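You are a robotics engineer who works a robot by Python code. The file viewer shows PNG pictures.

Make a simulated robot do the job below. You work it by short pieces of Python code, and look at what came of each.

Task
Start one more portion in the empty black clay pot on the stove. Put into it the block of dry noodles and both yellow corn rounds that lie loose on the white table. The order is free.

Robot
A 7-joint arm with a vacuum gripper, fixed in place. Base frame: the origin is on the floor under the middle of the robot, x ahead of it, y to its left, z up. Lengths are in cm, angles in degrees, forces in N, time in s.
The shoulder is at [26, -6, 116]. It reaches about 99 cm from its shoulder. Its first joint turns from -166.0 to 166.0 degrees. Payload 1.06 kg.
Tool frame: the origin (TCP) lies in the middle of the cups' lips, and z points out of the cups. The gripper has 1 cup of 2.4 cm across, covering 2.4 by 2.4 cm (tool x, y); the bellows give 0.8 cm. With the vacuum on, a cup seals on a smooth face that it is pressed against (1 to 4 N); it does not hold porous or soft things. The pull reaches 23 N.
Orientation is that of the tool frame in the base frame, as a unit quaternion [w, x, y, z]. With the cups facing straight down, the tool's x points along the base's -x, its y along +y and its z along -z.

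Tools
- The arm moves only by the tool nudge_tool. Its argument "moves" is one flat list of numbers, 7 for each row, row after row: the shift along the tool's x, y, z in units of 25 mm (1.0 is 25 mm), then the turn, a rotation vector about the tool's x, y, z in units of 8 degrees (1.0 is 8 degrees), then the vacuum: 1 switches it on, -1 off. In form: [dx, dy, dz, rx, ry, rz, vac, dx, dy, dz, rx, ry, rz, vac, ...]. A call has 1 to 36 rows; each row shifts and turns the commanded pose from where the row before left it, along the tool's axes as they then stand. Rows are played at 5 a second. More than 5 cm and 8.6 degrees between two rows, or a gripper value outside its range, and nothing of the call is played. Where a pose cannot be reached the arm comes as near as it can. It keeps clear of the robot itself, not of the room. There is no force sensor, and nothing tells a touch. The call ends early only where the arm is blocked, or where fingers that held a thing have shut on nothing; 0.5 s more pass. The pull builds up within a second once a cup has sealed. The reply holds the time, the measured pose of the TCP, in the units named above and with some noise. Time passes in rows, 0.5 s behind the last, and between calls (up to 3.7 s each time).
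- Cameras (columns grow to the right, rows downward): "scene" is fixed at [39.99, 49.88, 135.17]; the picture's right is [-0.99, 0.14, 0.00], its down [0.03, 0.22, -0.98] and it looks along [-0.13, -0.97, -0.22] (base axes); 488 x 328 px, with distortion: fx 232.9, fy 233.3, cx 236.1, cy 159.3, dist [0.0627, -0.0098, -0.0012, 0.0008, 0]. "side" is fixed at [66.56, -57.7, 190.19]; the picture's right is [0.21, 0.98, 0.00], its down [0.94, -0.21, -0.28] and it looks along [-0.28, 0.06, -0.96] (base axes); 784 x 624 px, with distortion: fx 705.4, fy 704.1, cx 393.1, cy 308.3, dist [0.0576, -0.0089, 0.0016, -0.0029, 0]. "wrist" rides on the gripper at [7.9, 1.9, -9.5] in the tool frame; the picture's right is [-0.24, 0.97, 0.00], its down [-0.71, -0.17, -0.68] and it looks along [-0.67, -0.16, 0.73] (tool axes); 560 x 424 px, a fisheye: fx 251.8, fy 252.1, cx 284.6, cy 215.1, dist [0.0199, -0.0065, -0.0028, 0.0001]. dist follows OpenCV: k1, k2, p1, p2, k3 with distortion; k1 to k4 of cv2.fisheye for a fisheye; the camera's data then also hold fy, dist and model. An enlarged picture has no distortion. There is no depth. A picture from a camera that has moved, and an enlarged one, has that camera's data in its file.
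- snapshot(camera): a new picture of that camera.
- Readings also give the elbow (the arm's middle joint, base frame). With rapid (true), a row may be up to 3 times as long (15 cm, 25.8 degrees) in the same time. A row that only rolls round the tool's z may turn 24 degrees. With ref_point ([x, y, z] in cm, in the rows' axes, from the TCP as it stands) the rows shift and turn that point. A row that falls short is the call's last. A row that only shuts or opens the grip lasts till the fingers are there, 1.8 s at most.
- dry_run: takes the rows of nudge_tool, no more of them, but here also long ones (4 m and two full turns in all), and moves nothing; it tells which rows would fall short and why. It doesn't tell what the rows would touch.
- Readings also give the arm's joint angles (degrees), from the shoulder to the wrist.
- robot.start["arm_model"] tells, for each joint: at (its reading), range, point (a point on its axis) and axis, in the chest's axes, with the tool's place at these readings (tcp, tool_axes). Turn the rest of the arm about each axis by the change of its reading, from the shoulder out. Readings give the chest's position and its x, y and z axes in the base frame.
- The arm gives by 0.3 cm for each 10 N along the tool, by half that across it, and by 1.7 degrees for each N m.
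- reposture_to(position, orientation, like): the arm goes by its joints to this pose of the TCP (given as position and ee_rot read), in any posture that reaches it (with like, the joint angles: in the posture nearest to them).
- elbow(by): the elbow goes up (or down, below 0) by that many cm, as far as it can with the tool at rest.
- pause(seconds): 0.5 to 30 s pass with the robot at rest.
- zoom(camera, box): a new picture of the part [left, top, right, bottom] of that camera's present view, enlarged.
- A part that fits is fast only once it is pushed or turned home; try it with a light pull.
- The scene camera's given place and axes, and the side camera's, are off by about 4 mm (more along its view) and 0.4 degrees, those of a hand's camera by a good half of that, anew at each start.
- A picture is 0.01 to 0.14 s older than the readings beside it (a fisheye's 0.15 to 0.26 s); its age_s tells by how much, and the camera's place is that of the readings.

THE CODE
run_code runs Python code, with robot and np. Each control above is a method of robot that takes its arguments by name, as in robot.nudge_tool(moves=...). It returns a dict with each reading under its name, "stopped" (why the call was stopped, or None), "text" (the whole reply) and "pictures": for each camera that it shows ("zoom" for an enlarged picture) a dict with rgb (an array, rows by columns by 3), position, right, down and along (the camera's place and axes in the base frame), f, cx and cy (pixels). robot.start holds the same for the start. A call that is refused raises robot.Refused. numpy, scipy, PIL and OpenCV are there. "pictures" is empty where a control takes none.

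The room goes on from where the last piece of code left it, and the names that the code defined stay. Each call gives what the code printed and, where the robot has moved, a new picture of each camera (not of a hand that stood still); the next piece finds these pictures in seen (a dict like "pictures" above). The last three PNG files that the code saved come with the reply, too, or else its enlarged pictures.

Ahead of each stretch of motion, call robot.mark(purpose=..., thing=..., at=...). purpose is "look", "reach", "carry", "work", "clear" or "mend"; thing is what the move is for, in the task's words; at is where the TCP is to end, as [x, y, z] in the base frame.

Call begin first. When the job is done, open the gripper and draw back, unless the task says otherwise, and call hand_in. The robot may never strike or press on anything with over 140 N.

Request:
begin()

```text
The code runs in /workdir/runs/start0.
time_s: 0.0
position: [43.94, -28.57, 130.23]
ee_rot: [0.0, 0.0, 1.0, 0.0]
joint angles: [34.8, -17.1, -2.5, 123.4, -0.8, 73.7, -37.0]
elbow: [19.29, -1.49, 156.85]
chest position: [26.07, -0.11, 115.95]
chest axes: [[1.0, -0.0004, -0.0008], [0.0004, 1.0, 0.0004], [0.0008, -0.0004, 1.0]]
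at 0 s; pictures: scene, wrist, side
```

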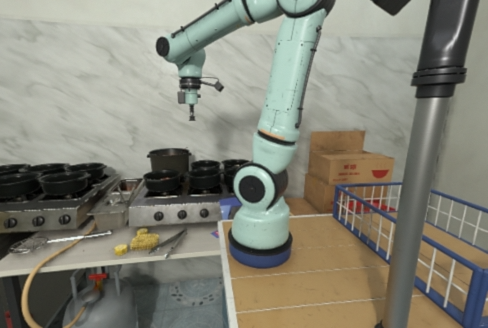

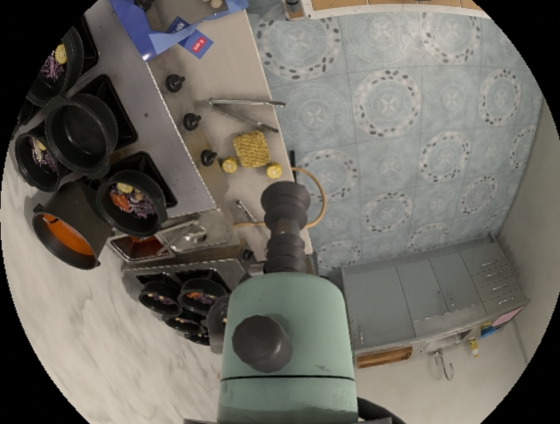

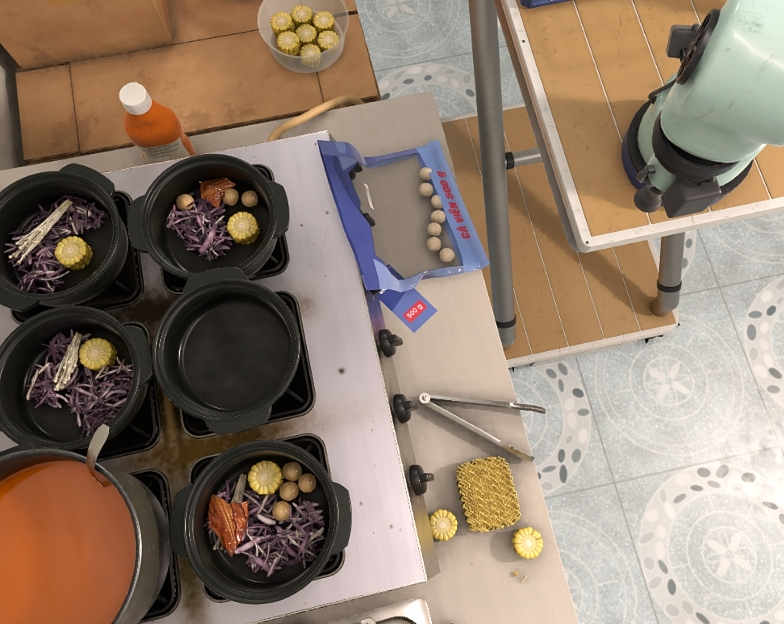

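```python
import json
s=robot.start
print({k:v for k,v in s.items() if k not in('pictures',)})
for c,p in s['pictures'].items():
    print(c,{k:(v if k!='rgb' else v.shape) for k,v in p.items()})
z1=robot.zoom(camera='side',box=[400,380,580,590])
z2=robot.zoom(camera='scene',box=[95,205,205,275])
z3=robot.zoom(camera='wrist',box=[195,90,305,200])
print(z1['text'])
```

```text
{'stopped': None, 'text': 'time_s: 0.0\nposition: [43.94, -28.57, 130.23]\nee_rot: [0.0, 0.0, 1.0, 0.0]\njoint angles: [34.8, -17.1, -2.5, 123.4, -0.8, 73.7, -37.0]\nelbow: [19.29, -1.49, 156.85]\nchest position: [26.07, -0.11, 115.95]\nchest axes: [[1.0, -0.0004, -0.0008], [0.0004, 1.0, 0.0004], [0.0008, -0.0004, 1.0]]', 'time_s': 0.0, 'position': [43.94, -28.57, 130.23], 'ee_rot': [0.0, 0.0, 1.0, 0.0], 'joint angles': [34.8, -17.1, -2.5, 123.4, -0.8, 73.7, -37.0], 'elbow': [19.29, -1.49, 156.85], 'chest position': [26.07, -0.11, 115.95], 'chest axes': [[1.0, -0.0004, -0.0008], [0.0004, 1.0, 0.0004], [0.0008, -0.0004, 1.0]], 'arm_model': {'at': [34.84, -17.05, -2.46, 123.38, -0.75, 73.65, -36.96], 'range': [[-164.0, 164.0], [-84.0, 118.0], [-147.0, 147.0], [2.0, 147.0], [-164.0, 164.0], [-115.0, 115.0], [-172.0, 172.0]], 'point': [[-0.08, -5.96, -14.94], [-0.09, -5.95, 0.06], [-3.08, -3.87, 11.91], [-7.07, -1.31, 40.73], [2.78, -8.79, 41.23], [17.8, -28.63, 34.24], [17.8, -28.63, 27.24]], 'axis': [[0.0008, -0.0004, -1.0], [0.5714, 0.8207, 0.0001], [-0.2414, 0.1679, 0.9558], [0.6045, 0.7965, 0.0127], [0.7667, -0.5774, -0.2806], [0.6016, 0.7988, 0.0002], [0.0008, -0.0004, -1.0]], 'slides': [False, False, False, False, False, False, False], 'tcp': [17.81, -28.63, 14.44], 'tool_axes': [[-1.0, 0.0004, -0.0008], [0.0004, 1.0, -0.0004], [0.0008, -0.0004, -1.0]]}}
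scene {'position': array([ 39.99,  49.88, 135.17]), 'right': array([-0.9908,  0.1351,  0.    ]), 'down': array([ 0.0296,  0.2173, -0.9756]), 'along': array([-0.1318, -0.9667, -0.2194]), 'f': 232.9, 'cx': 236.1, 'cy': 159.3, 'fy': 233.3, 'dist': array([ 0.0627, -0.0098, -0.0012,  0.0008,  0.    ]), 'model': 'radial', 'age_s': 0.058, 'rgb': (328, 488, 3)}
wrist {'position': array([ 36.1 , -26.75, 139.8 ]), 'right': array([2.377e-01, 9.714e-01, 8.000e-04]), 'down': array([ 0.708 , -0.1738,  0.6845]), 'along': array([ 0.665 , -0.1622, -0.729 ]), 'f': 251.8, 'cx': 284.6, 'cy': 215.1, 'fy': 252.1, 'dist': array([ 0.0199, -0.0065, -0.0028,  0.0001]), 'model': 'fisheye', 'age_s': 0.161, 'rgb': (424, 560, 3)}
side {'position': array([ 66.56, -57.7 , 190.19]), 'right': array([0.2146, 0.9767, 0.    ]), 'down': array([ 0.9367, -0.2058, -0.2834]), 'along': array([-0.2767,  0.0608, -0.959 ]), 'f': 705.4, 'cx': 393.1, 'cy': 308.3, 'fy': 704.1, 'dist': array([ 0.0576, -0.0089,  0.0016, -0.0029,  0.    ]), 'model': 'radial', 'age_s': 0.054, 'rgb': (624, 784, 3)}
3.03 times; it has an f, cx and cy of its own
at 0 s; pictures: 002_zoom.png, 003_zoom.png, 004_zoom.png
```

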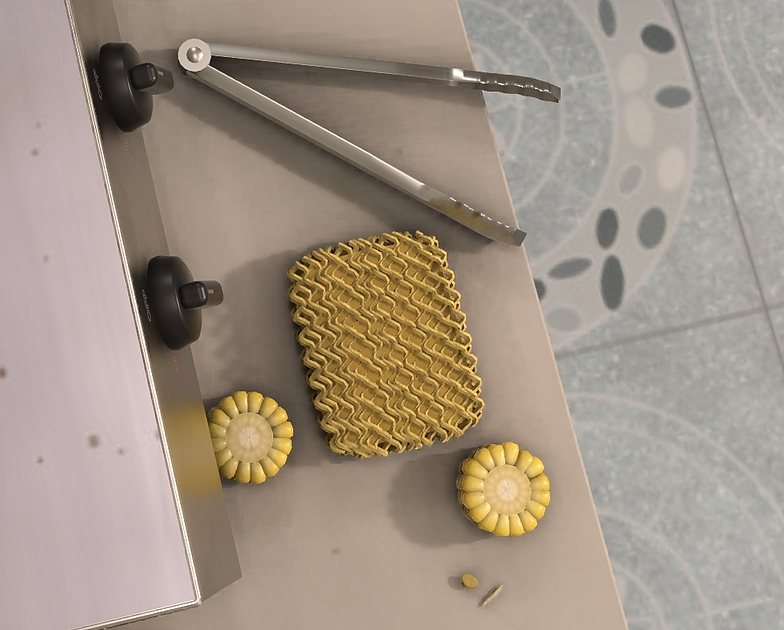

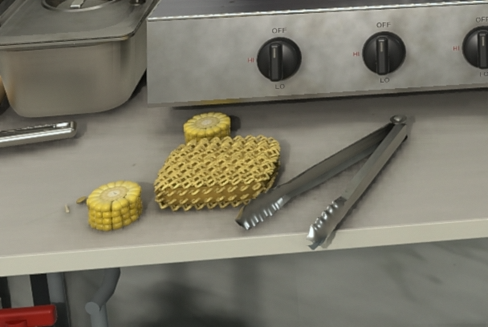

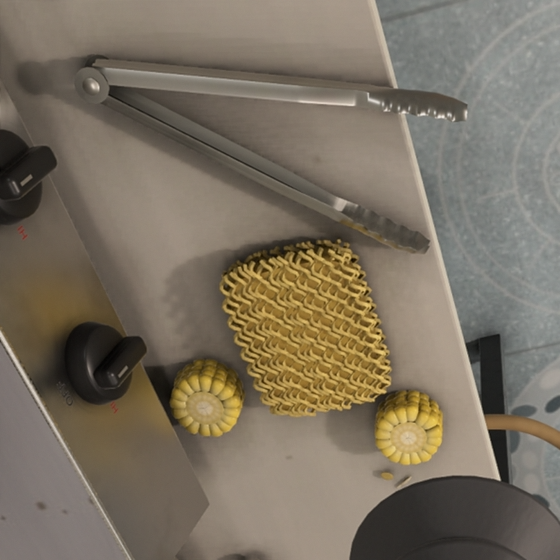

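```python
import cv2
from PIL import Image
for z in (z1,z2,z3):
    p=z['pictures']['zoom']; print({k:(v if k!='rgb' else v.shape) for k,v in p.items()})
def ray(p,u,v):
    fy=p.get('fy',p['f'])
    K=np.array([[p['f'],0,p['cx']],[0,fy,p['cy']],[0,0,1.]])
    pt=np.array([[[u,v]]],float)
    if p.get('model')=='fisheye':
        x,y=cv2.fisheye.undistortPoints(pt,K,np.array(p['dist']))[0,0]
    elif p.get('model')=='radial':
        x,y=cv2.undistortPoints(pt,K,np.array(p['dist']))[0,0]
    else:
        x,y=(u-p['cx'])/p['f'],(v-p['cy'])/fy
    d=np.array(p['right'])*x+np.array(p['down'])*y+np.array(p['along'])
    return np.array(p['position'],float),d/np.linalg.norm(d)
def tri(*rs):
    A=np.zeros((3,3));b=np.zeros(3)
    for o,d in rs:
        M=np.eye(3)-np.outer(d,d);A+=M;b+=M@o
    x=np.linalg.solve(A,b)
    return x.round(2),[round(float(np.linalg.norm(np.cross(x-o,d))),2) for o,d in rs]
def onz(r,z):
    o,d=r; return (o+d*(z-o[2])/d[2]).round(2)
def proj(p,X):
    X=np.atleast_2d(np.array(X,float))-p['position']
    C=np.stack([X@p['right'],X@p['down'],X@p['along']],1)
    fy=p.get('fy',p['f'])
    K=np.array([[p['f'],0,p['cx']],[0,fy,p['cy']],[0,0,1.]])
    if p.get('model')=='fisheye':
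        return cv2.fisheye.projectPoints(C[None],np.zeros(3),np.zeros(3),K,np.array(p['dist']))[0][0]
    return cv2.projectPoints(C,np.zeros(3),np.zeros(3),K,np.array(p['dist']) if p.get('model')=='radial' else None)[0][:,0]
P1,P2,P3=[z['pictures']['zoom'] for z in (z1,z2,z3)]
print('cornA',tri(ray(P1,507,489),ray(P2,114,193),ray(P3,408,441)))
print('cornB',tri(ray(P1,250,437),ray(P2,206,122),ray(P3,204,408)))
print('pivot',tri(ray(P1,194,54),ray(P2,398,118),ray(P3,90,86)))
print('noodle',tri(ray(P1,386,342),ray(P2,219,158),ray(P3,305,335)))
z4=robot.zoom(camera='side',box=[130,250,330,450])
z5=robot.zoom(camera='scene',box=[135,140,255,220])
z6=robot.zoom(camera='wrist',box=[20,75,140,195])
```

```text
{'position': array([ 66.56, -57.7 , 190.19]), 'right': array([0.2146, 0.9767, 0.    ]), 'down': array([ 0.9367, -0.2058, -0.2834]), 'along': array([-0.2767,  0.0608, -0.959 ]), 'f': 2138.6, 'cx': 98.9, 'cy': -216.9, 'age_s': 0.054, 'rgb': (630, 784, 3)}
{'position': array([ 39.99,  49.88, 135.17]), 'right': array([-0.9908,  0.1351,  0.    ]), 'down': array([ 0.0296,  0.2173, -0.9756]), 'along': array([-0.1318, -0.9667, -0.2194]), 'f': 1057.2, 'cx': 627.2, 'cy': -196.5, 'age_s': 0.058, 'rgb': (327, 488, 3)}
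{'position': array([ 36.1 , -26.75, 139.8 ]), 'right': array([2.377e-01, 9.714e-01, 8.000e-04]), 'down': array([ 0.708 , -0.1738,  0.6845]), 'along': array([ 0.665 , -0.1622, -0.729 ]), 'f': 1111.2, 'cx': 455.4, 'cy': 626.8, 'age_s': 0.161, 'rgb': (560, 560, 3)}
cornA (array([ 73.84, -39.1 ,  80.89]), [0.34, 0.24, 0.26])
cornB (array([ 68.75, -50.72,  80.81]), [0.41, 0.27, 0.41])
pivot (array([ 49.85, -49.03,  80.79]), [0.38, 0.24, 0.35])
noodle (array([ 65.68, -43.09,  81.03]), [0.55, 0.37, 0.65])
at 0 s; pictures: 005_zoom.png, 006_zoom.png, 007_zoom.png
```

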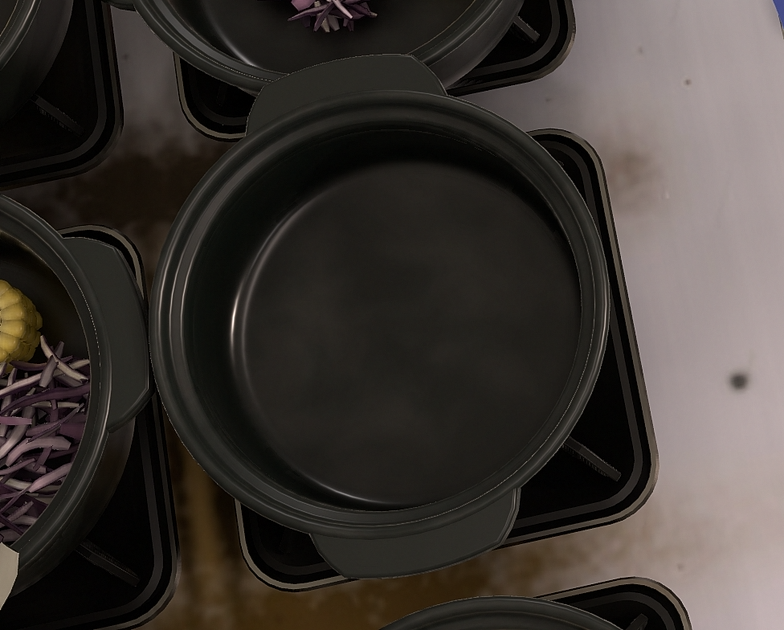

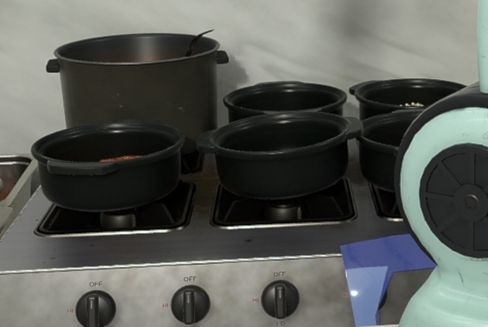

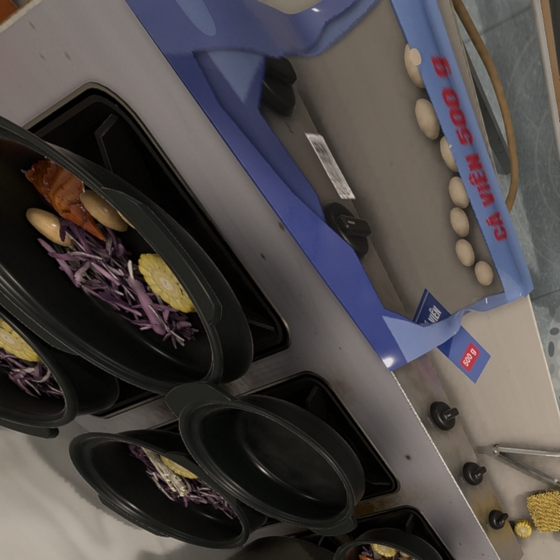

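```python
from scipy.optimize import least_squares
P4,P5,P6=[z['pictures']['zoom'] for z in (z4,z5,z6)]
def circ(c,r,n=720):
    t=np.linspace(0,2*np.pi,n); return np.stack([c[0]+r*np.cos(t),c[1]+r*np.sin(t),np.full(n,c[2])],1)
def fitc(obs,x0):
    def f(x):
        out=[]
        for P,pts in obs:
            q=proj(P,circ(x[:3],x[3],4000))
            for pt in pts: out.append(np.min(np.linalg.norm(q-pt,axis=1)))
        return out
    r=least_squares(f,x0,diff_step=1e-3); return r.x.round(2),np.round(r.fun,1)
rim4=[(149,335),(609,300),(380,90),(380,539),(200,185),(540,150),(210,465),(560,443)]
rim5=[(210,138),(350,126),(280,112),(280,153)]
rim6=[(179,432),(205,492),(270,524),(322,528),(352,500),(330,455),(280,418),(225,402)]
print(fitc([(P4,rim4),(P5,rim5),(P6,rim6)],[42,-74,100,10]))
z7=robot.zoom(camera='side',box=[420,440,555,570])
z8=robot.zoom(camera='scene',box=[105,215,185,269])
z9=robot.zoom(camera='side',box=[0,0,784,624])
```

```text
(array([ 41.14, -74.2 , 100.44,   9.5 ]), array([ 1.1,  0.9,  1.5,  4. ,  0.5,  6.5,  5.7,  2.5,  4.7,  3.7,  1.5,
        0.9,  4.9, 12.3,  1. ,  7.8,  1.8,  6.7,  5.3,  2. ]))
at 0 s; pictures: 008_zoom.png, 009_zoom.png, 010_zoom.png
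```

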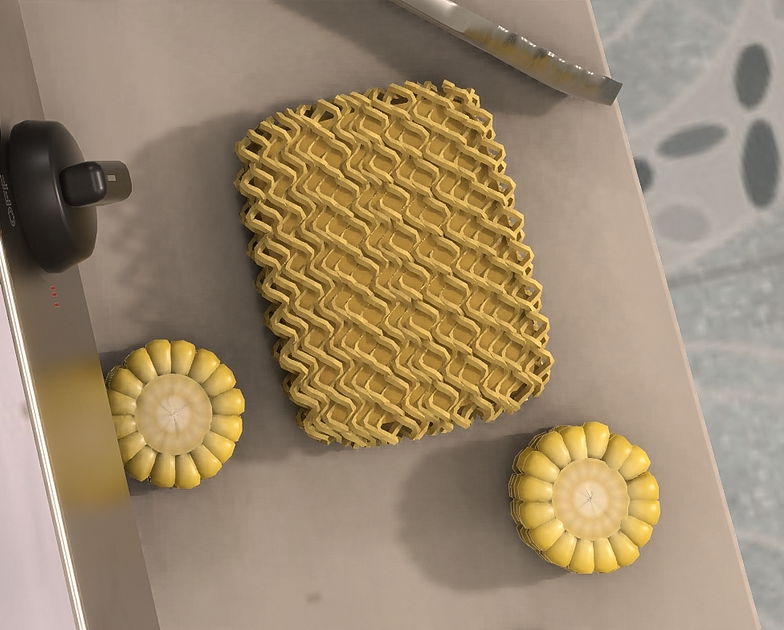

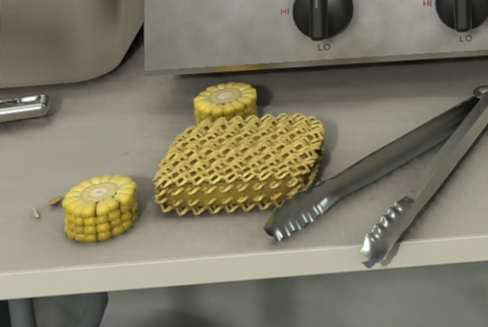

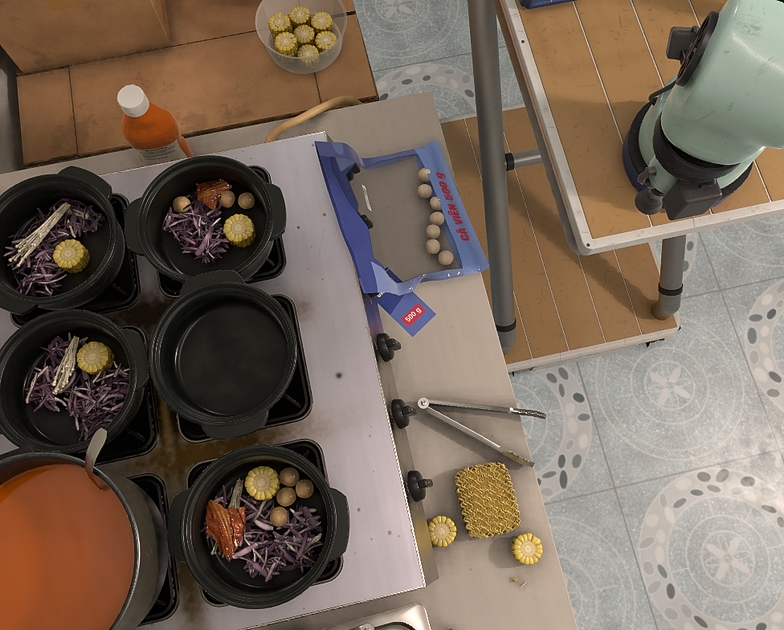

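```python
P7,P8,P9=[z['pictures']['zoom'] for z in (z7,z8,z9)]
print('cornA',tri(ray(P7,589,498),ray(P8,100,191),ray(P3,408,441)))
print('cornB',tri(ray(P7,172,414),ray(P8,225,96),ray(P3,204,408)))
print('stove top corner',tri(ray(P1,198,603),ray(P2,147,18)))
print('stove bottom corner',tri(ray(P1,241,577),ray(P2,148,107),ray(P3,209,503)))
za=robot.zoom(camera='scene',box=[140,30,250,130])
zb=robot.zoom(camera='scene',box=[165,70,235,127])
zc=robot.zoom(camera='scene',box=[0,170,140,280])
Pa,Pb,Pc=[z['pictures']['zoom'] for z in (za,zb,zc)]
print(proj(Pb,[s['position']]),Pb['f'],proj(Pa,[s['position']]),Pa['f'])
```

```text
cornA (array([ 73.84, -39.12,  80.88]), [0.35, 0.25, 0.27])
cornB (array([ 68.75, -50.77,  80.72]), [0.41, 0.29, 0.38])
stove top corner (array([ 74.92, -55.24,  90.58]), [0.27, 0.27])
stove bottom corner (array([ 74.83, -52.72,  81.86]), [0.41, 0.28, 0.32])
[[195.24327348 298.74661016]] 1355.4 [[231.67393677 300.43513441]] 781.4
at 0 s; pictures: 011_zoom.png, 012_zoom.png, 013_zoom.png
```

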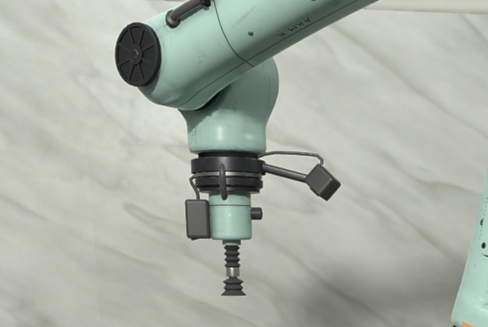

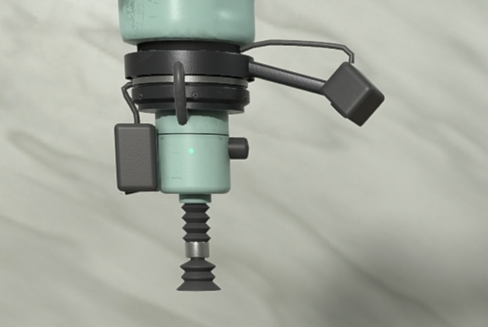

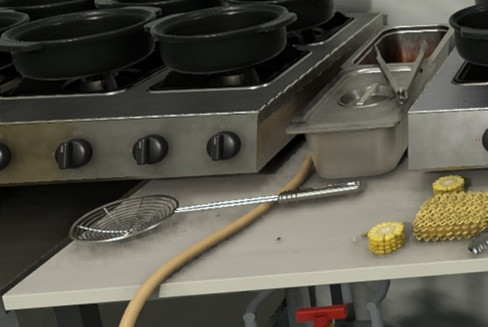

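```python
print('crumb',tri(ray(P1,469,581),ray(P8,55,200),ray(P3,386,474)))
print('crumb2',tri(ray(P1,492,594),ray(P8,36,213),ray(P3,404,481)))
print('knob mark',tri(ray(P7,112,178),ray(P3,116,371),ray(P2,278,50)))
for uv in [(131,180),(97,215),(60,272),(35,120)]: print('knob',uv,onz(ray(P7,*uv),86),onz(ray(P7,*uv),88))
cs=[onz(ray(P7,*uv),81) for uv in [(226,132),(478,68),(562,390),(300,460)]]
print(cs,np.mean(cs,0))
for z in (93,94,95):
    print(z,[onz(ray(P4,*uv),z) for uv in [(240,330),(410,162),(400,503),(580,330)]])
print('stove edge',[onz(ray(P1,*uv),90.6) for uv in [(198,603),(70,0)]],[onz(ray(P1,*uv),81.86) for uv in [(241,577),(115,0)]])
zd=robot.zoom(camera='scene',box=[180,158,230,198])
ze=robot.zoom(camera='wrist',box=[40,88,125,180])
zf=robot.zoom(camera='wrist',box=[190,160,380,420])
```

```text
crumb (array([ 77.63, -41.71,  78.76]), [0.43, 0.29, 0.47])
crumb2 (array([ 78.52, -40.73,  78.55]), [0.38, 0.26, 0.4])
knob mark (array([ 61.68, -51.48,  87.75]), [0.61, 0.35, 0.39])
knob (131, 180) [ 62.39 -50.76  86.  ] [ 62.47 -50.89  88.  ]
knob (97, 215) [ 63.14 -51.96  86.  ] [ 63.21 -52.07  88.  ]
knob (60, 272) [ 64.48 -53.38  86.  ] [ 64.52 -53.46  88.  ]
knob (35, 120) [ 60.1  -53.12  86.  ] [ 60.22 -53.21  88.  ]
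[array([ 61.41, -47.22,  81.  ]), array([ 61.2 , -39.12,  81.  ]), array([ 71.01, -39.11,  81.  ]), array([ 71.26, -47.35,  81.  ])] [ 66.22 -43.2   81.  ]
93 [array([ 38.83, -81.86,  93.  ]), array([ 32.68, -73.24,  93.  ]), array([ 48.02, -76.06,  93.  ]), array([ 42.09, -67.02,  93.  ])]
94 [array([ 39.11, -81.61,  94.  ]), array([ 33.03, -73.08,  94.  ]), array([ 48.21, -75.87,  94.  ]), array([ 42.34, -66.93,  94.  ])]
95 [array([ 39.4 , -81.36,  95.  ]), array([ 33.38, -72.92,  95.  ]), array([ 48.4 , -75.68,  95.  ]), array([ 42.59, -66.83,  95.  ])]
stove edge [array([ 75.18, -55.17,  90.6 ]), array([ 47.95, -55.01,  90.6 ])] [array([ 75.24, -52.68,  81.86]), array([ 46.81, -52.51,  81.86])]
at 0 s; pictures: 014_zoom.png, 015_zoom.png, 016_zoom.png
```

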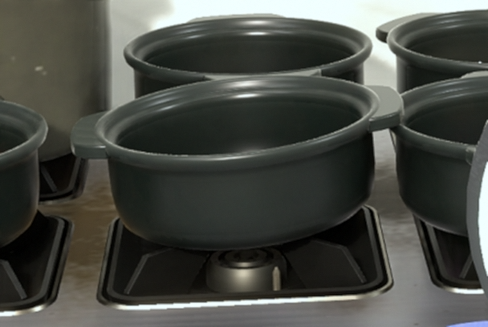

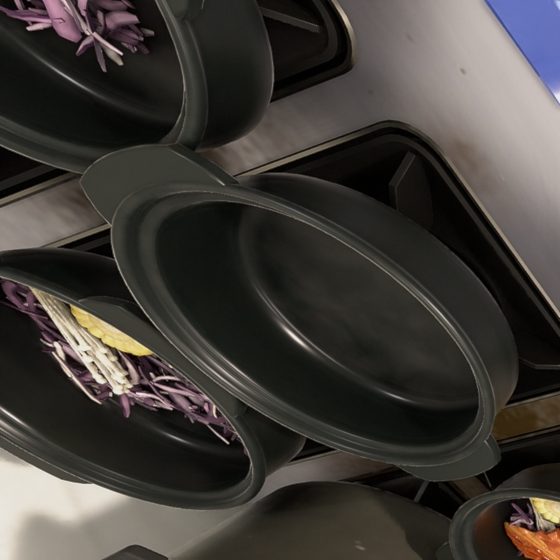

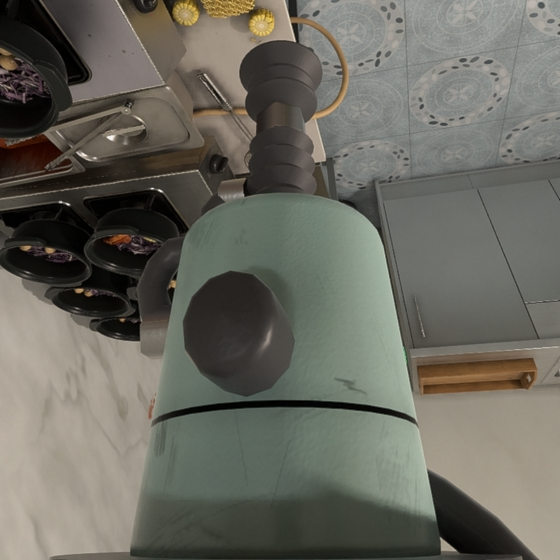

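```python
from scipy.spatial.transform import Rotation as Rot
from scipy.interpolate import splprep, splev
R0=np.diag([-1.,1,-1])
def Ryaw(y): return Rot.from_euler('z',y,degrees=True).as_matrix()@R0
cur={'p':np.array(s['position'],float),'R':R0.copy()}
def rows_from(poses,vac,start=None):
    st=start or cur
    p,R=st['p'].copy(),st['R'].copy(); out=[]
    for i,(q,Q) in enumerate(poses):
        d=R.T@(np.array(q)-p)/2.5
        r=Rot.from_matrix(R.T@Q).as_rotvec(degrees=True)/8
        v=vac[i] if hasattr(vac,'__len__') else vac
        out+= [*map(float,d),*map(float,r),float(v)]
        p,R=np.array(q,float),Q
    return out
def path(way,R1=None,vmax=4.0,acc=1.2,rad=4.0,vend=0.0):
    pts=[cur['p']]+[np.array(w,float) for w in way]
    dense=[pts[0]]
    for i in range(1,len(pts)-1):
        a,b,c=pts[i-1:i+2]
        rr=rad[i-1] if hasattr(rad,'__len__') else rad
        la,lc=np.linalg.norm(a-b),np.linalg.norm(c-b)
        A=b+(a-b)/la*min(rr,la*(0.5 if i>1 else .9));C=b+(c-b)/lc*min(rr,lc*(0.5 if i<len(pts)-2 else .9))
        for t in np.linspace(0,1,30): dense.append((1-t)**2*A+2*t*(1-t)*b+t*t*C)
    dense.append(pts[-1]); dense=np.array(dense)
    S=np.r_[0,np.cumsum(np.linalg.norm(np.diff(dense,axis=0),axis=1))];L=S[-1]
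    n=1
    while True:
        v=np.array([min(vmax,acc*(k+.7),acc*(n-k-.3)) for k in range(n)])
        if v.sum()>=L: break
        n+=1
    ss=np.cumsum(v)/v.sum()*L
    R1=cur['R'] if R1 is None else R1
    rv=Rot.from_matrix(cur['R'].T@R1).as_rotvec()
    return [(np.array([np.interp(x,S,dense[:,k]) for k in range(3)]),cur['R']@Rot.from_rotvec(rv*x/L).as_matrix()) for x in ss]
def play(poses,vac):
    r=robot.nudge_tool(moves=rows_from(poses,vac))
    cur['p'],cur['R']=np.array(poses[-1][0],float),poses[-1][1]
    print(len(poses),'rows; cmd',cur['p'].round(2),'stopped',r['stopped']);print(r['text'])
    return r
Q=Ryaw(-10)
test=[([66.2,-43.2,88],Q),([66.2,-43.2,80.5],Q),([66.2,-43.2,107],Q),([41,-74.2,107],Q),([41,-74.2,97],Q),([41,-74.2,107],Q),([68.7,-50.7,107],Q),([68.7,-50.7,80.3],Q),([73.8,-39.1,80.3],Q)]
print(robot.dry_run(moves=rows_from(test,-1))['text'])
```

```text
every row is in reach
at 0 s; pictures: scene, wrist, side
```

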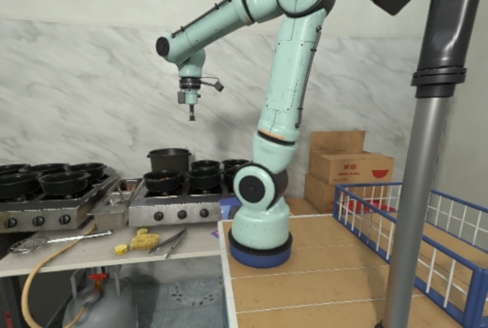

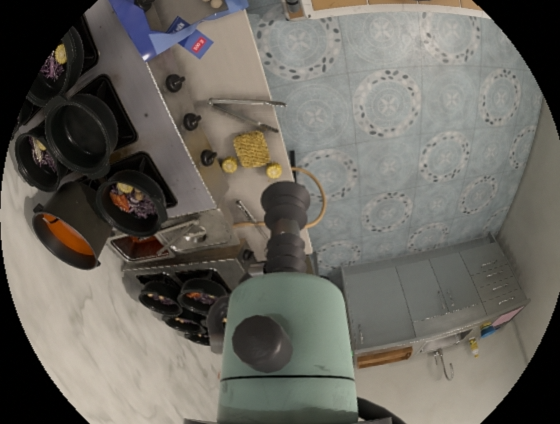

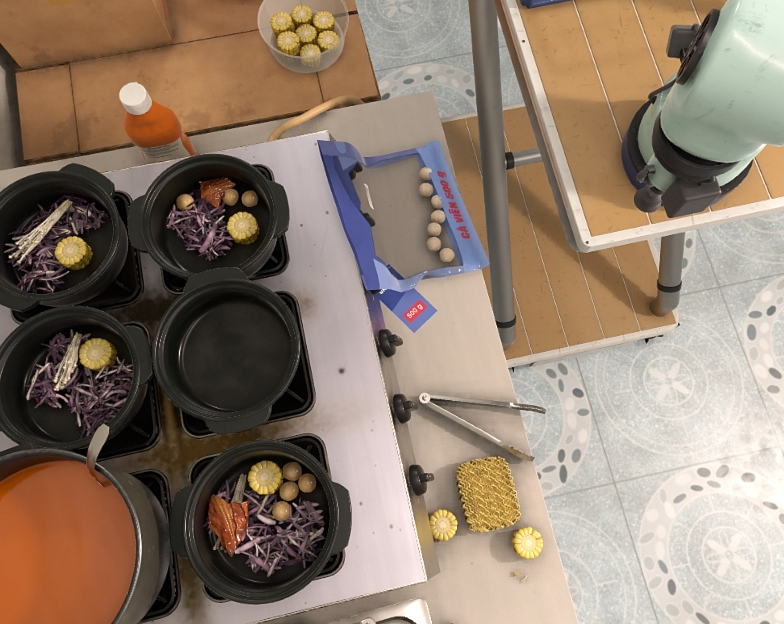

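```python
robot.mark(purpose='reach',thing='block of dry noodles',at=[66.0,-43.2,86])
r=play(path([[66.0,-43.2,96],[66.0,-43.2,86]],Q,rad=8),-1)
w1=robot.zoom(camera='wrist',box=[150,50,420,260])['pictures']['zoom']
s1=robot.zoom(camera='scene',box=[100,195,190,265])['pictures']['zoom']
d1=robot.zoom(camera='side',box=[400,380,600,590])['pictures']['zoom']
```

```text
17 rows; cmd [ 66.  -43.2  86. ] stopped None
time_s: 4.4
position: [65.95, -43.38, 85.9]
ee_rot: [0.0, 0.086, 0.996, 0.001]
joint angles: [34.8, 53.2, -1.4, 102.0, 2.9, 24.6, -28.3]
elbow: [55.01, -26.39, 137.4]
joints allow a turn about the tool's z of: [250.0, -200.0]
chest position: [26.0, -0.1, 115.91]
chest axes: [[1.0, 0.0, -0.0011], [0.0, 1.0, 0.0009], [0.0011, -0.0009, 1.0]]
at 4 s; pictures: scene, wrist, side, 020_zoom.png, 021_zoom.png, 022_zoom.png
```

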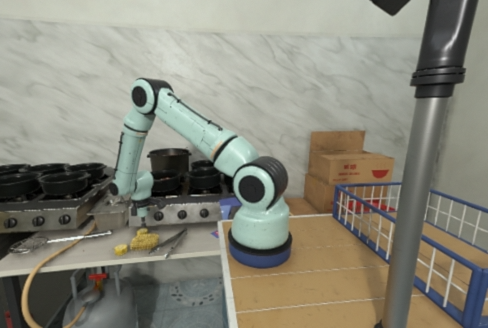

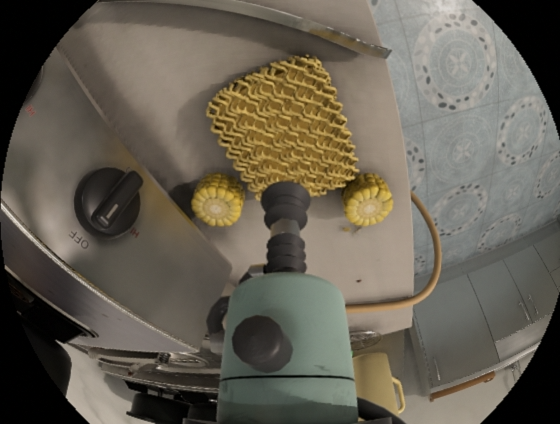

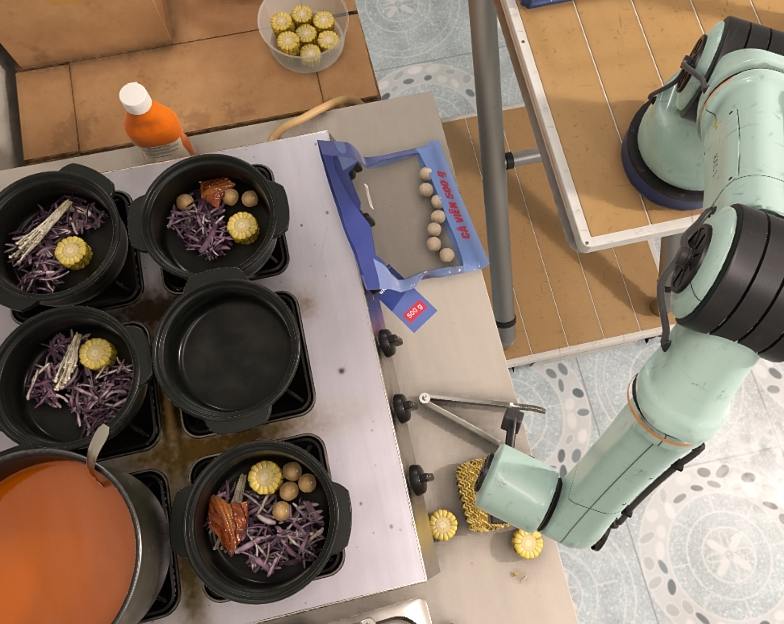

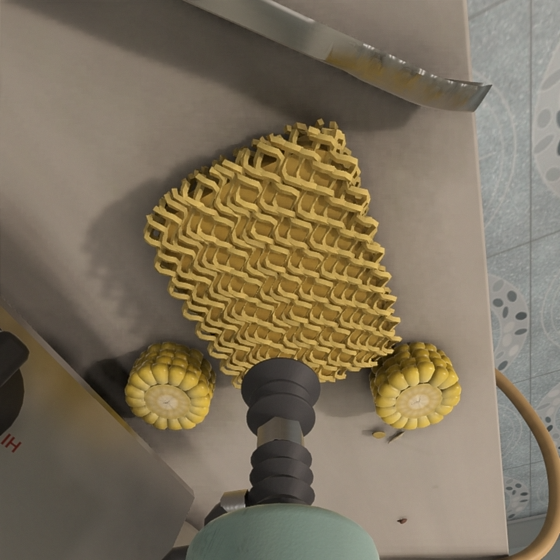

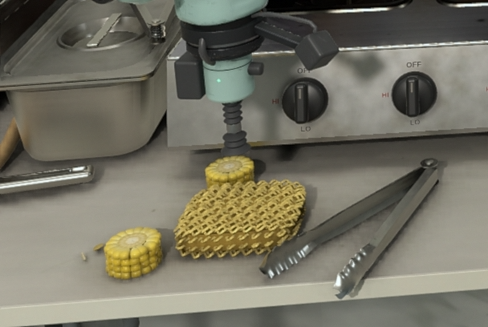

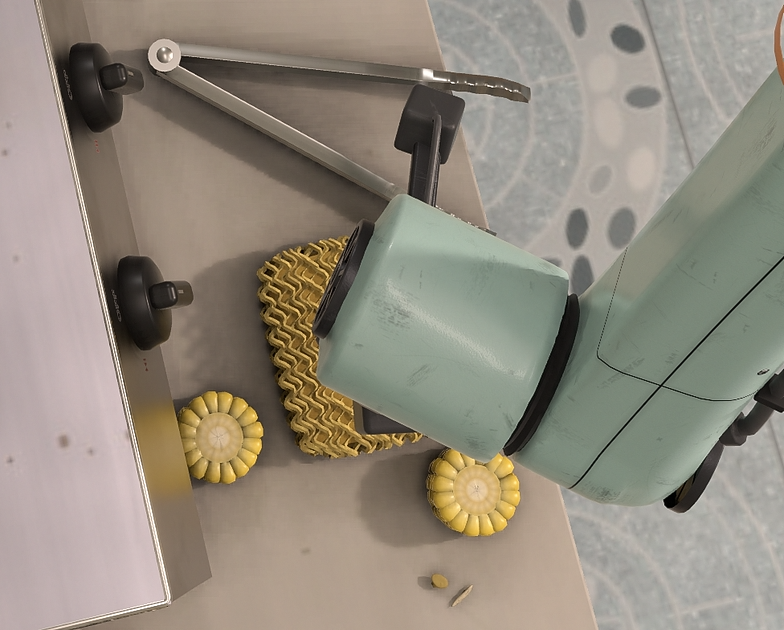

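```python
print('cornA',tri(ray(w1,418,402),ray(P7,589,498),ray(P8,100,191),ray(P3,408,441)),tri(ray(w1,418,402),ray(P3,408,441)),tri(ray(w1,418,402),ray(P7,589,498)))
print('cornB',tri(ray(w1,166,402),ray(P7,172,414),ray(P8,225,96),ray(P3,204,408)),tri(ray(w1,166,402),ray(P3,204,408)),tri(ray(w1,166,402),ray(P7,172,414)))
print('crumb',tri(ray(w1,378,434),ray(P1,469,581),ray(P8,55,200),ray(P3,386,474)))
print('TCP in scene',proj(s1,[r['position']]),'in wrist',proj(w1,[r['position']]))
# rectify noodle top from the wrist and side at several heights
def ortho(P,x0,y0,z,size=16,res=40):
    n=int(size*res); g=(np.arange(n)-n/2)/res
    Y,X=np.meshgrid(g+y0,g+x0)
    uv=proj(P,np.stack([X.ravel(),Y.ravel(),np.full(X.size,z)],1)).reshape(n,n,2).astype(np.float32)
    return cv2.remap(P['rgb'],uv[...,0],uv[...,1],cv2.INTER_LINEAR)
for z in (80.4,80.7,81,81.3,81.6):
    a=cv2.cvtColor(ortho(w1,66,-43.2,z,6),cv2.COLOR_RGB2GRAY)
    o=[]
    for P in (P7,P3):
        b=cv2.cvtColor(ortho(P,66,-43.2,z,9),cv2.COLOR_RGB2GRAY)
        m=cv2.matchTemplate(b,a,cv2.TM_CCOEFF_NORMED);_,mx,_,loc=cv2.minMaxLoc(m)
        o.append((round(mx,3),'dx',(loc[1]-60)/40,'dy',(loc[0]-60)/40))
    print(z,o)
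Image.fromarray(np.hstack([ortho(w1,66,-43.2,81,14),ortho(P7,66,-43.2,81,14)])).save('o.png')
s2=robot.zoom(camera='scene',box=[120,210,168,250])['pictures']['zoom']
print(proj(s2,[r['position']]))
Image.fromarray(s2['rgb']).resize((976,654),Image.LANCZOS).save('s2.png')
print(s2['rgb'].shape,s2['f'])
```

```text
cornA (array([ 73.78, -39.02,  80.83]), [0.31, 0.42, 0.31, 0.15]) (array([ 73.44, -38.85,  80.98]), [0.09, 0.09]) (array([ 74.26, -38.86,  80.05]), [0.13, 0.13])
cornB (array([ 68.75, -50.72,  80.61]), [0.23, 0.42, 0.39, 0.3]) (array([ 68.7 , -50.68,  80.3 ]), [0.1, 0.1]) (array([ 69.09, -50.81,  80.  ]), [0.11, 0.11])
crumb (array([ 77.6 , -41.62,  78.7 ]), [0.29, 0.47, 0.38, 0.39])
TCP in scene [[234.77243266 156.72855624]] in wrist [[270.08450519 390.1812579 ]]
80.4 [(0.508, 'dx', 0.25, 'dy', -0.175), (0.671, 'dx', -0.175, 'dy', -0.2)]
80.7 [(0.585, 'dx', 0.4, 'dy', -0.275), (0.775, 'dx', -0.175, 'dy', -0.175)]
81 [(0.504, 'dx', 0.55, 'dy', -0.4), (0.742, 'dx', -0.175, 'dy', -0.15)]
81.3 [(0.347, 'dx', 0.675, 'dy', -0.5), (0.591, 'dx', -0.2, 'dy', -0.15)]
81.6 [(0.22, 'dx', -1.5, 'dy', -0.575), (0.441, 'dx', 0.975, 'dy', -0.125)]
[[238.1848033  151.71422032]]
(327, 488, 3) 1924.9
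at 4 s; pictures: o.png, s2.png
```

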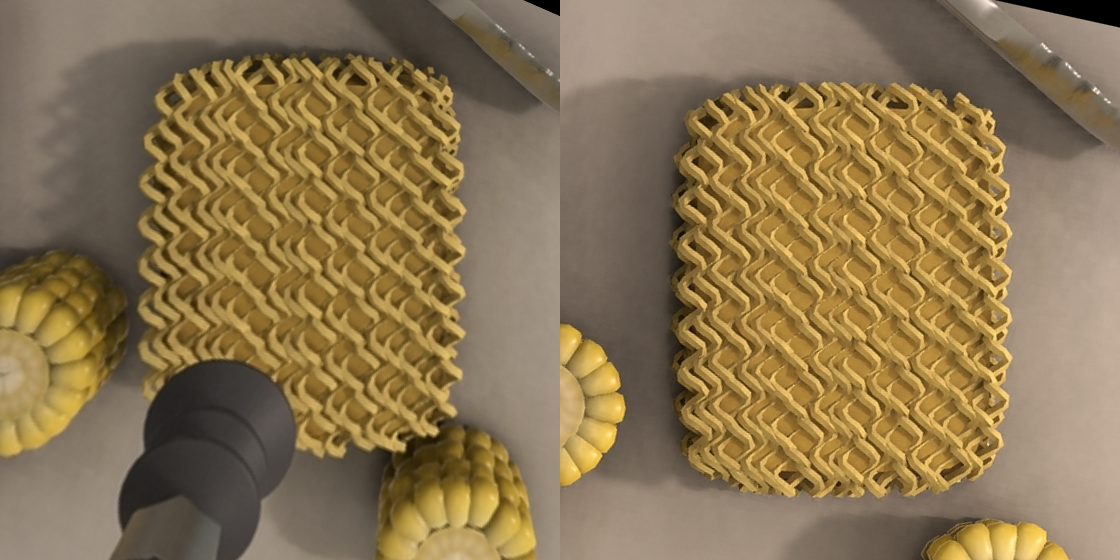

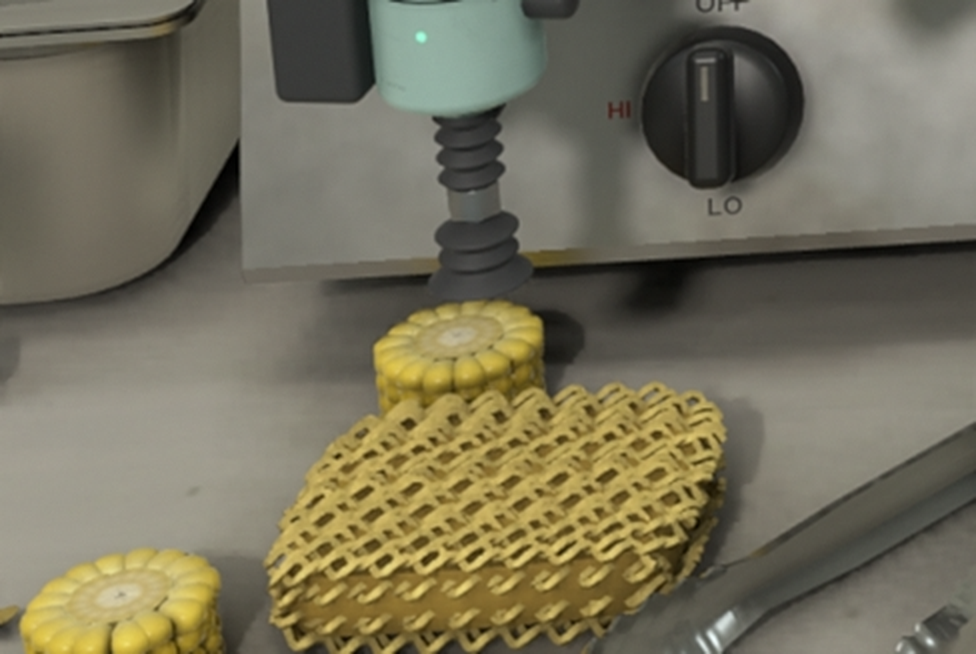

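```python
wz=robot.zoom(camera='wrist',box=[245,165,325,245])['pictures']['zoom']
def camof(P):
    p=np.array(P['position'])
    return 0 if np.allclose(p,[39.99,49.88,135.17]) else 1 if np.allclose(p,[66.56,-57.7,190.19]) else 2
def corr(P,C):
    c=C[camof(P)]
    M=np.stack([P['right'],P['down'],P['along']],1)
    M2=M@Rot.from_rotvec(c[3:],degrees=True).as_matrix()
    o=dict(P);o['position']=np.array(P['position'])+M@c[:3];o['right'],o['down'],o['along']=M2.T
    return o
im=wz['rgb'].copy()
for uv in proj(wz,circ(r['position'],1.2,60)): cv2.circle(im,tuple(int(round(a)) for a in uv),1,(255,0,0),-1)
Image.fromarray(im).save('wz.png');print(proj(wz,[r['position']]),wz['f'],wz['position'],w1['position'],w1['f'])
```

```text
[[239.39255243 259.07076081]] 1727.2 [ 58.54 -39.86  95.58] [ 58.54 -39.86  95.58] 397.8
at 4 s; pictures: wz.png
```

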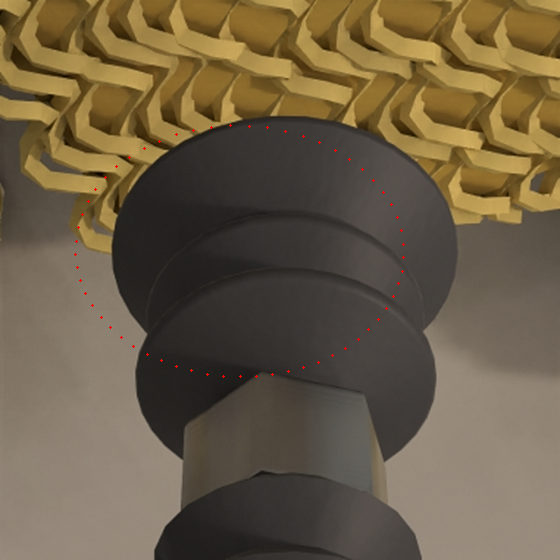

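```python
known=[(Pb,(198,290),s['position'],0.1),(s2,(240,139.5),r['position'],0.1),(wz,(283.5,257),r['position'],0.04)]
# noodle texture match
Xn=np.array([66,-43.2,80.7])
pts={'cornA':[(w1,(418,402)),(P7,(589,498)),(P8,(100,191)),(P3,(408,441)),(s2,(60,297.5))],
 'cornB':[(w1,(166,402)),(P7,(172,414)),(P8,(225,96)),(P3,(204,408)),(s2,(229,168))],
 'crumb':[(w1,(378,434)),(P1,(469,581)),(P8,(55,200)),(P3,(386,474))],
 'pivot':[(P1,(194,54)),(P2,(398,118)),(P3,(90,86))],
 'corner':[(P1,(241,577)),(P2,(148,107)),(P3,(209,503)),(w1,(193,494))],
 'ntex':[(w1,tuple(proj(w1,Xn)[0])),(P7,tuple(proj(P7,Xn+[.4,-.275,0])[0])),(P3,tuple(proj(P3,Xn+[-.175,-.175,0])[0]))]}
def BA():
    names=list(pts)
    x0=np.r_[np.zeros(18),np.concatenate([tri(*[ray(P,*uv) for P,uv in pts[n]])[0] for n in names])]
    def f(x):
        C=x[:18].reshape(3,6);X=x[18:].reshape(-1,3)
        out=[(C/np.array([[.3,.3,.5,.3,.3,.3]]*2+[[.2,.2,.25,.2,.2,.2]])).ravel()]
        for P,uv,Xk,sg in known:
            o,d=ray(corr(P,C),*uv);out.append(np.cross(np.array(Xk)-o,d)/sg)
        for n,Xi in zip(names,X):
            for P,uv in pts[n]:
                o,d=ray(corr(P,C),*uv);out.append(np.cross(Xi-o,d)/(0.15 if P is P3 else 0.1))
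        return np.concatenate(out)
    rr=least_squares(f,x0,loss='soft_l1')
    C=rr.x[:18].reshape(3,6);print(C.round(2),rr.cost)
    X=dict(zip(names,rr.x[18:].reshape(-1,3).round(2)));print(X);return C,X
C,X=BA()
zt=X['ntex'][2]
Image.fromarray(np.hstack([ortho(corr(w1,C),66,-43.2,zt,14),ortho(corr(P7,C),66,-43.2,zt,14)])).save('o.png')
Pd,Pe=[z['pictures']['zoom'] for z in (zd,ze)]
rimd=[(96,125),(379,101),(240,77),(240,163)]
rime=[(111,232),(140,305),(220,392),(320,448),(420,467),(494,412),(460,335),(380,255),(280,200),(180,184)]
print(fitc([(corr(P4,C),rim4[:5]),(corr(Pd,C),rimd),(corr(Pe,C),rime)],[42,-74,100,10]))
```

```text
[[-0.07  0.2   0.02 -0.16 -0.03 -0.14]
 [-0.04 -0.05  0.23  0.15 -0.05  0.07]
 [-0.35 -0.01  0.3  -0.04  0.16  0.01]] 4.655603316887499
{'cornA': array([ 73.81, -39.15,  80.39]), 'cornB': array([ 68.73, -50.85,  80.3 ]), 'crumb': array([ 77.65, -41.74,  78.33]), 'pivot': array([ 49.82, -49.13,  80.37]), 'corner': array([ 74.82, -52.79,  81.42]), 'ntex': array([ 66.01, -43.55,  80.58])}
(array([ 40.75, -74.38,  99.76,   9.58]), array([0.3, 1. , 1.7, 0.5, 1. , 4.1, 2.9, 1.3, 6. , 3.7, 1.1, 2.6, 0.9,
       4.9, 6.6, 3.1, 1.1, 2.8, 9. ]))
at 4 s; pictures: o.png
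```

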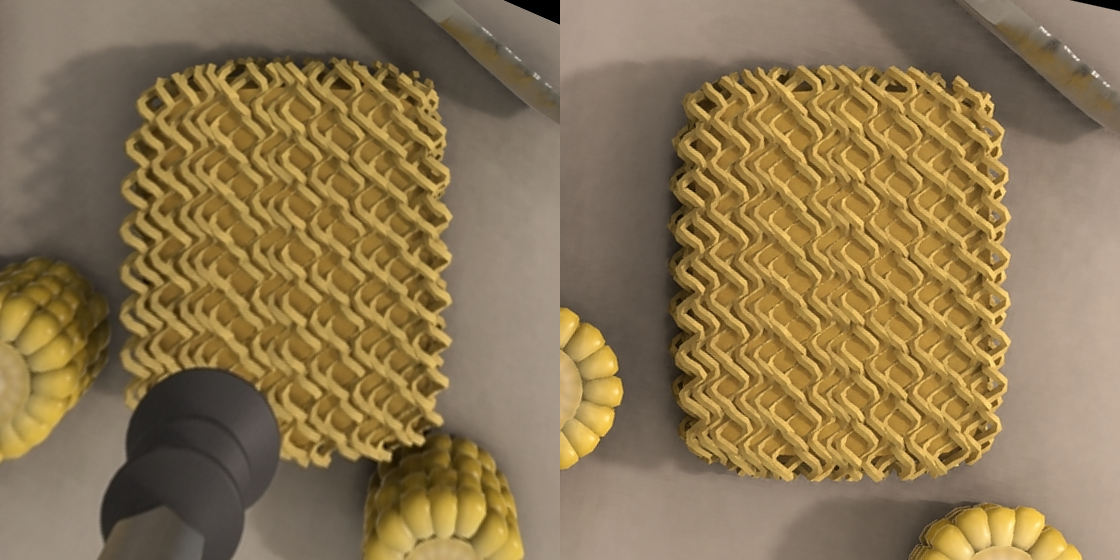

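```python
robot.mark(purpose='reach',thing='block of dry noodles',at=[65.8,-43.05,80.1])
ps=path([[65.8,-43.0,80.15]],vmax=2,acc=0.7)
r=play(ps,[-1]*(len(ps)-2)+[1,1])
wz2=robot.zoom(camera='wrist',box=[225,145,345,265])['pictures']['zoom']
s3=robot.zoom(camera='scene',box=[120,215,168,255])['pictures']['zoom']
print(proj(corr(s3,C),[r['position']]))
```

```text
6 rows; cmd [ 65.8  -43.    80.15] stopped None
time_s: 5.9
position: [65.79, -43.0, 80.54]
ee_rot: [0.0, 0.086, 0.996, 0.001]
joint angles: [35.0, 59.7, -1.0, 100.0, 2.8, 20.3, -28.2]
elbow: [57.01, -27.81, 133.47]
joints allow a turn about the tool's z of: [250.0, -200.0]
chest position: [26.1, -0.06, 115.93]
chest axes: [[1.0, 0.0, -0.0007], [0.0, 1.0, 0.0003], [0.0007, -0.0003, 1.0]]
[[249.74151496 198.40144682]]
at 6 s; pictures: scene, wrist, side, 027_zoom.png, 028_zoom.png
```

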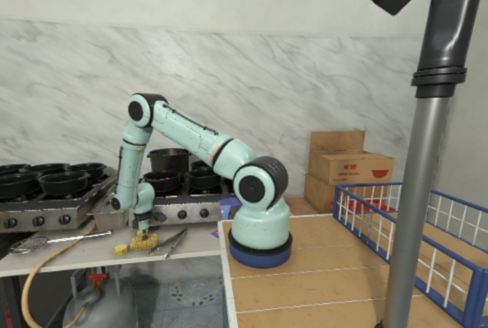

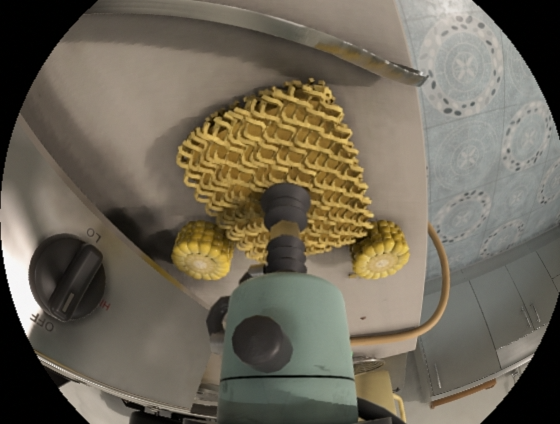

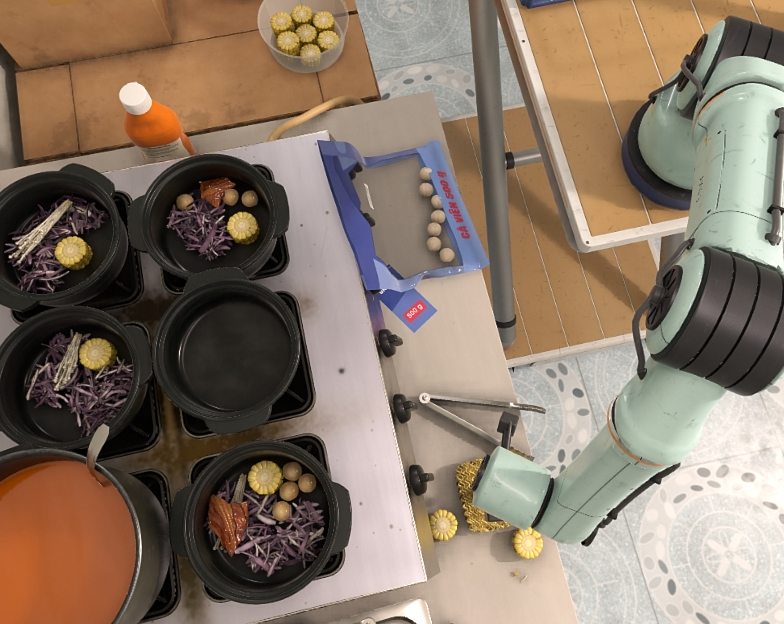

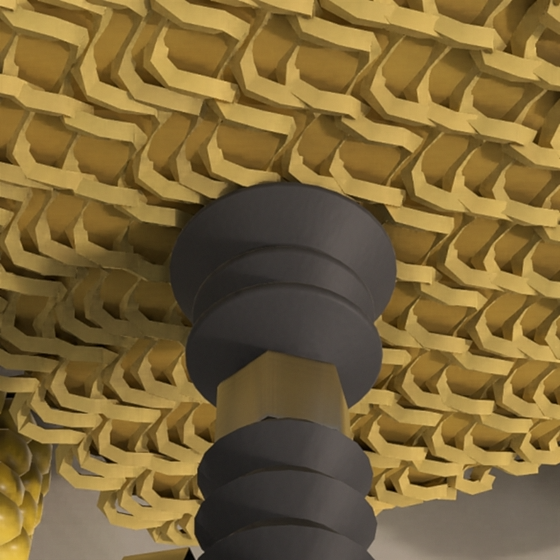

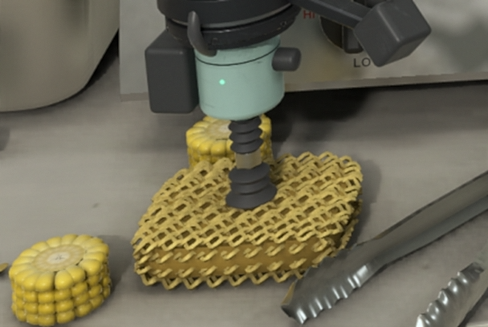

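```python
robot.mark(purpose='carry',thing='block of dry noodles',at=[65.8,-43.0,86])
ps=[(cur['p'].copy(),cur['R'])]*2+path([[65.8,-43.0,86]],vmax=2,acc=0.7)
r=play(ps,1)
s3=robot.zoom(camera='scene',box=[110,200,180,258])['pictures']['zoom']
```

```text
8 rows; cmd [ 65.8 -43.   86. ] stopped None
time_s: 7.8
position: [65.71, -42.87, 86.04]
ee_rot: [0.0, 0.086, 0.996, 0.001]
joint angles: [34.9, 53.1, -1.3, 102.7, 2.8, 24.3, -28.2]
elbow: [54.98, -26.15, 137.73]
joints allow a turn about the tool's z of: [250.0, -200.0]
chest position: [26.12, -0.09, 115.92]
chest axes: [[1.0, 0.0, -0.0008], [0.0, 1.0, 0.0005], [0.0008, -0.0005, 1.0]]
at 8 s; pictures: scene, wrist, side, 031_zoom.png
```

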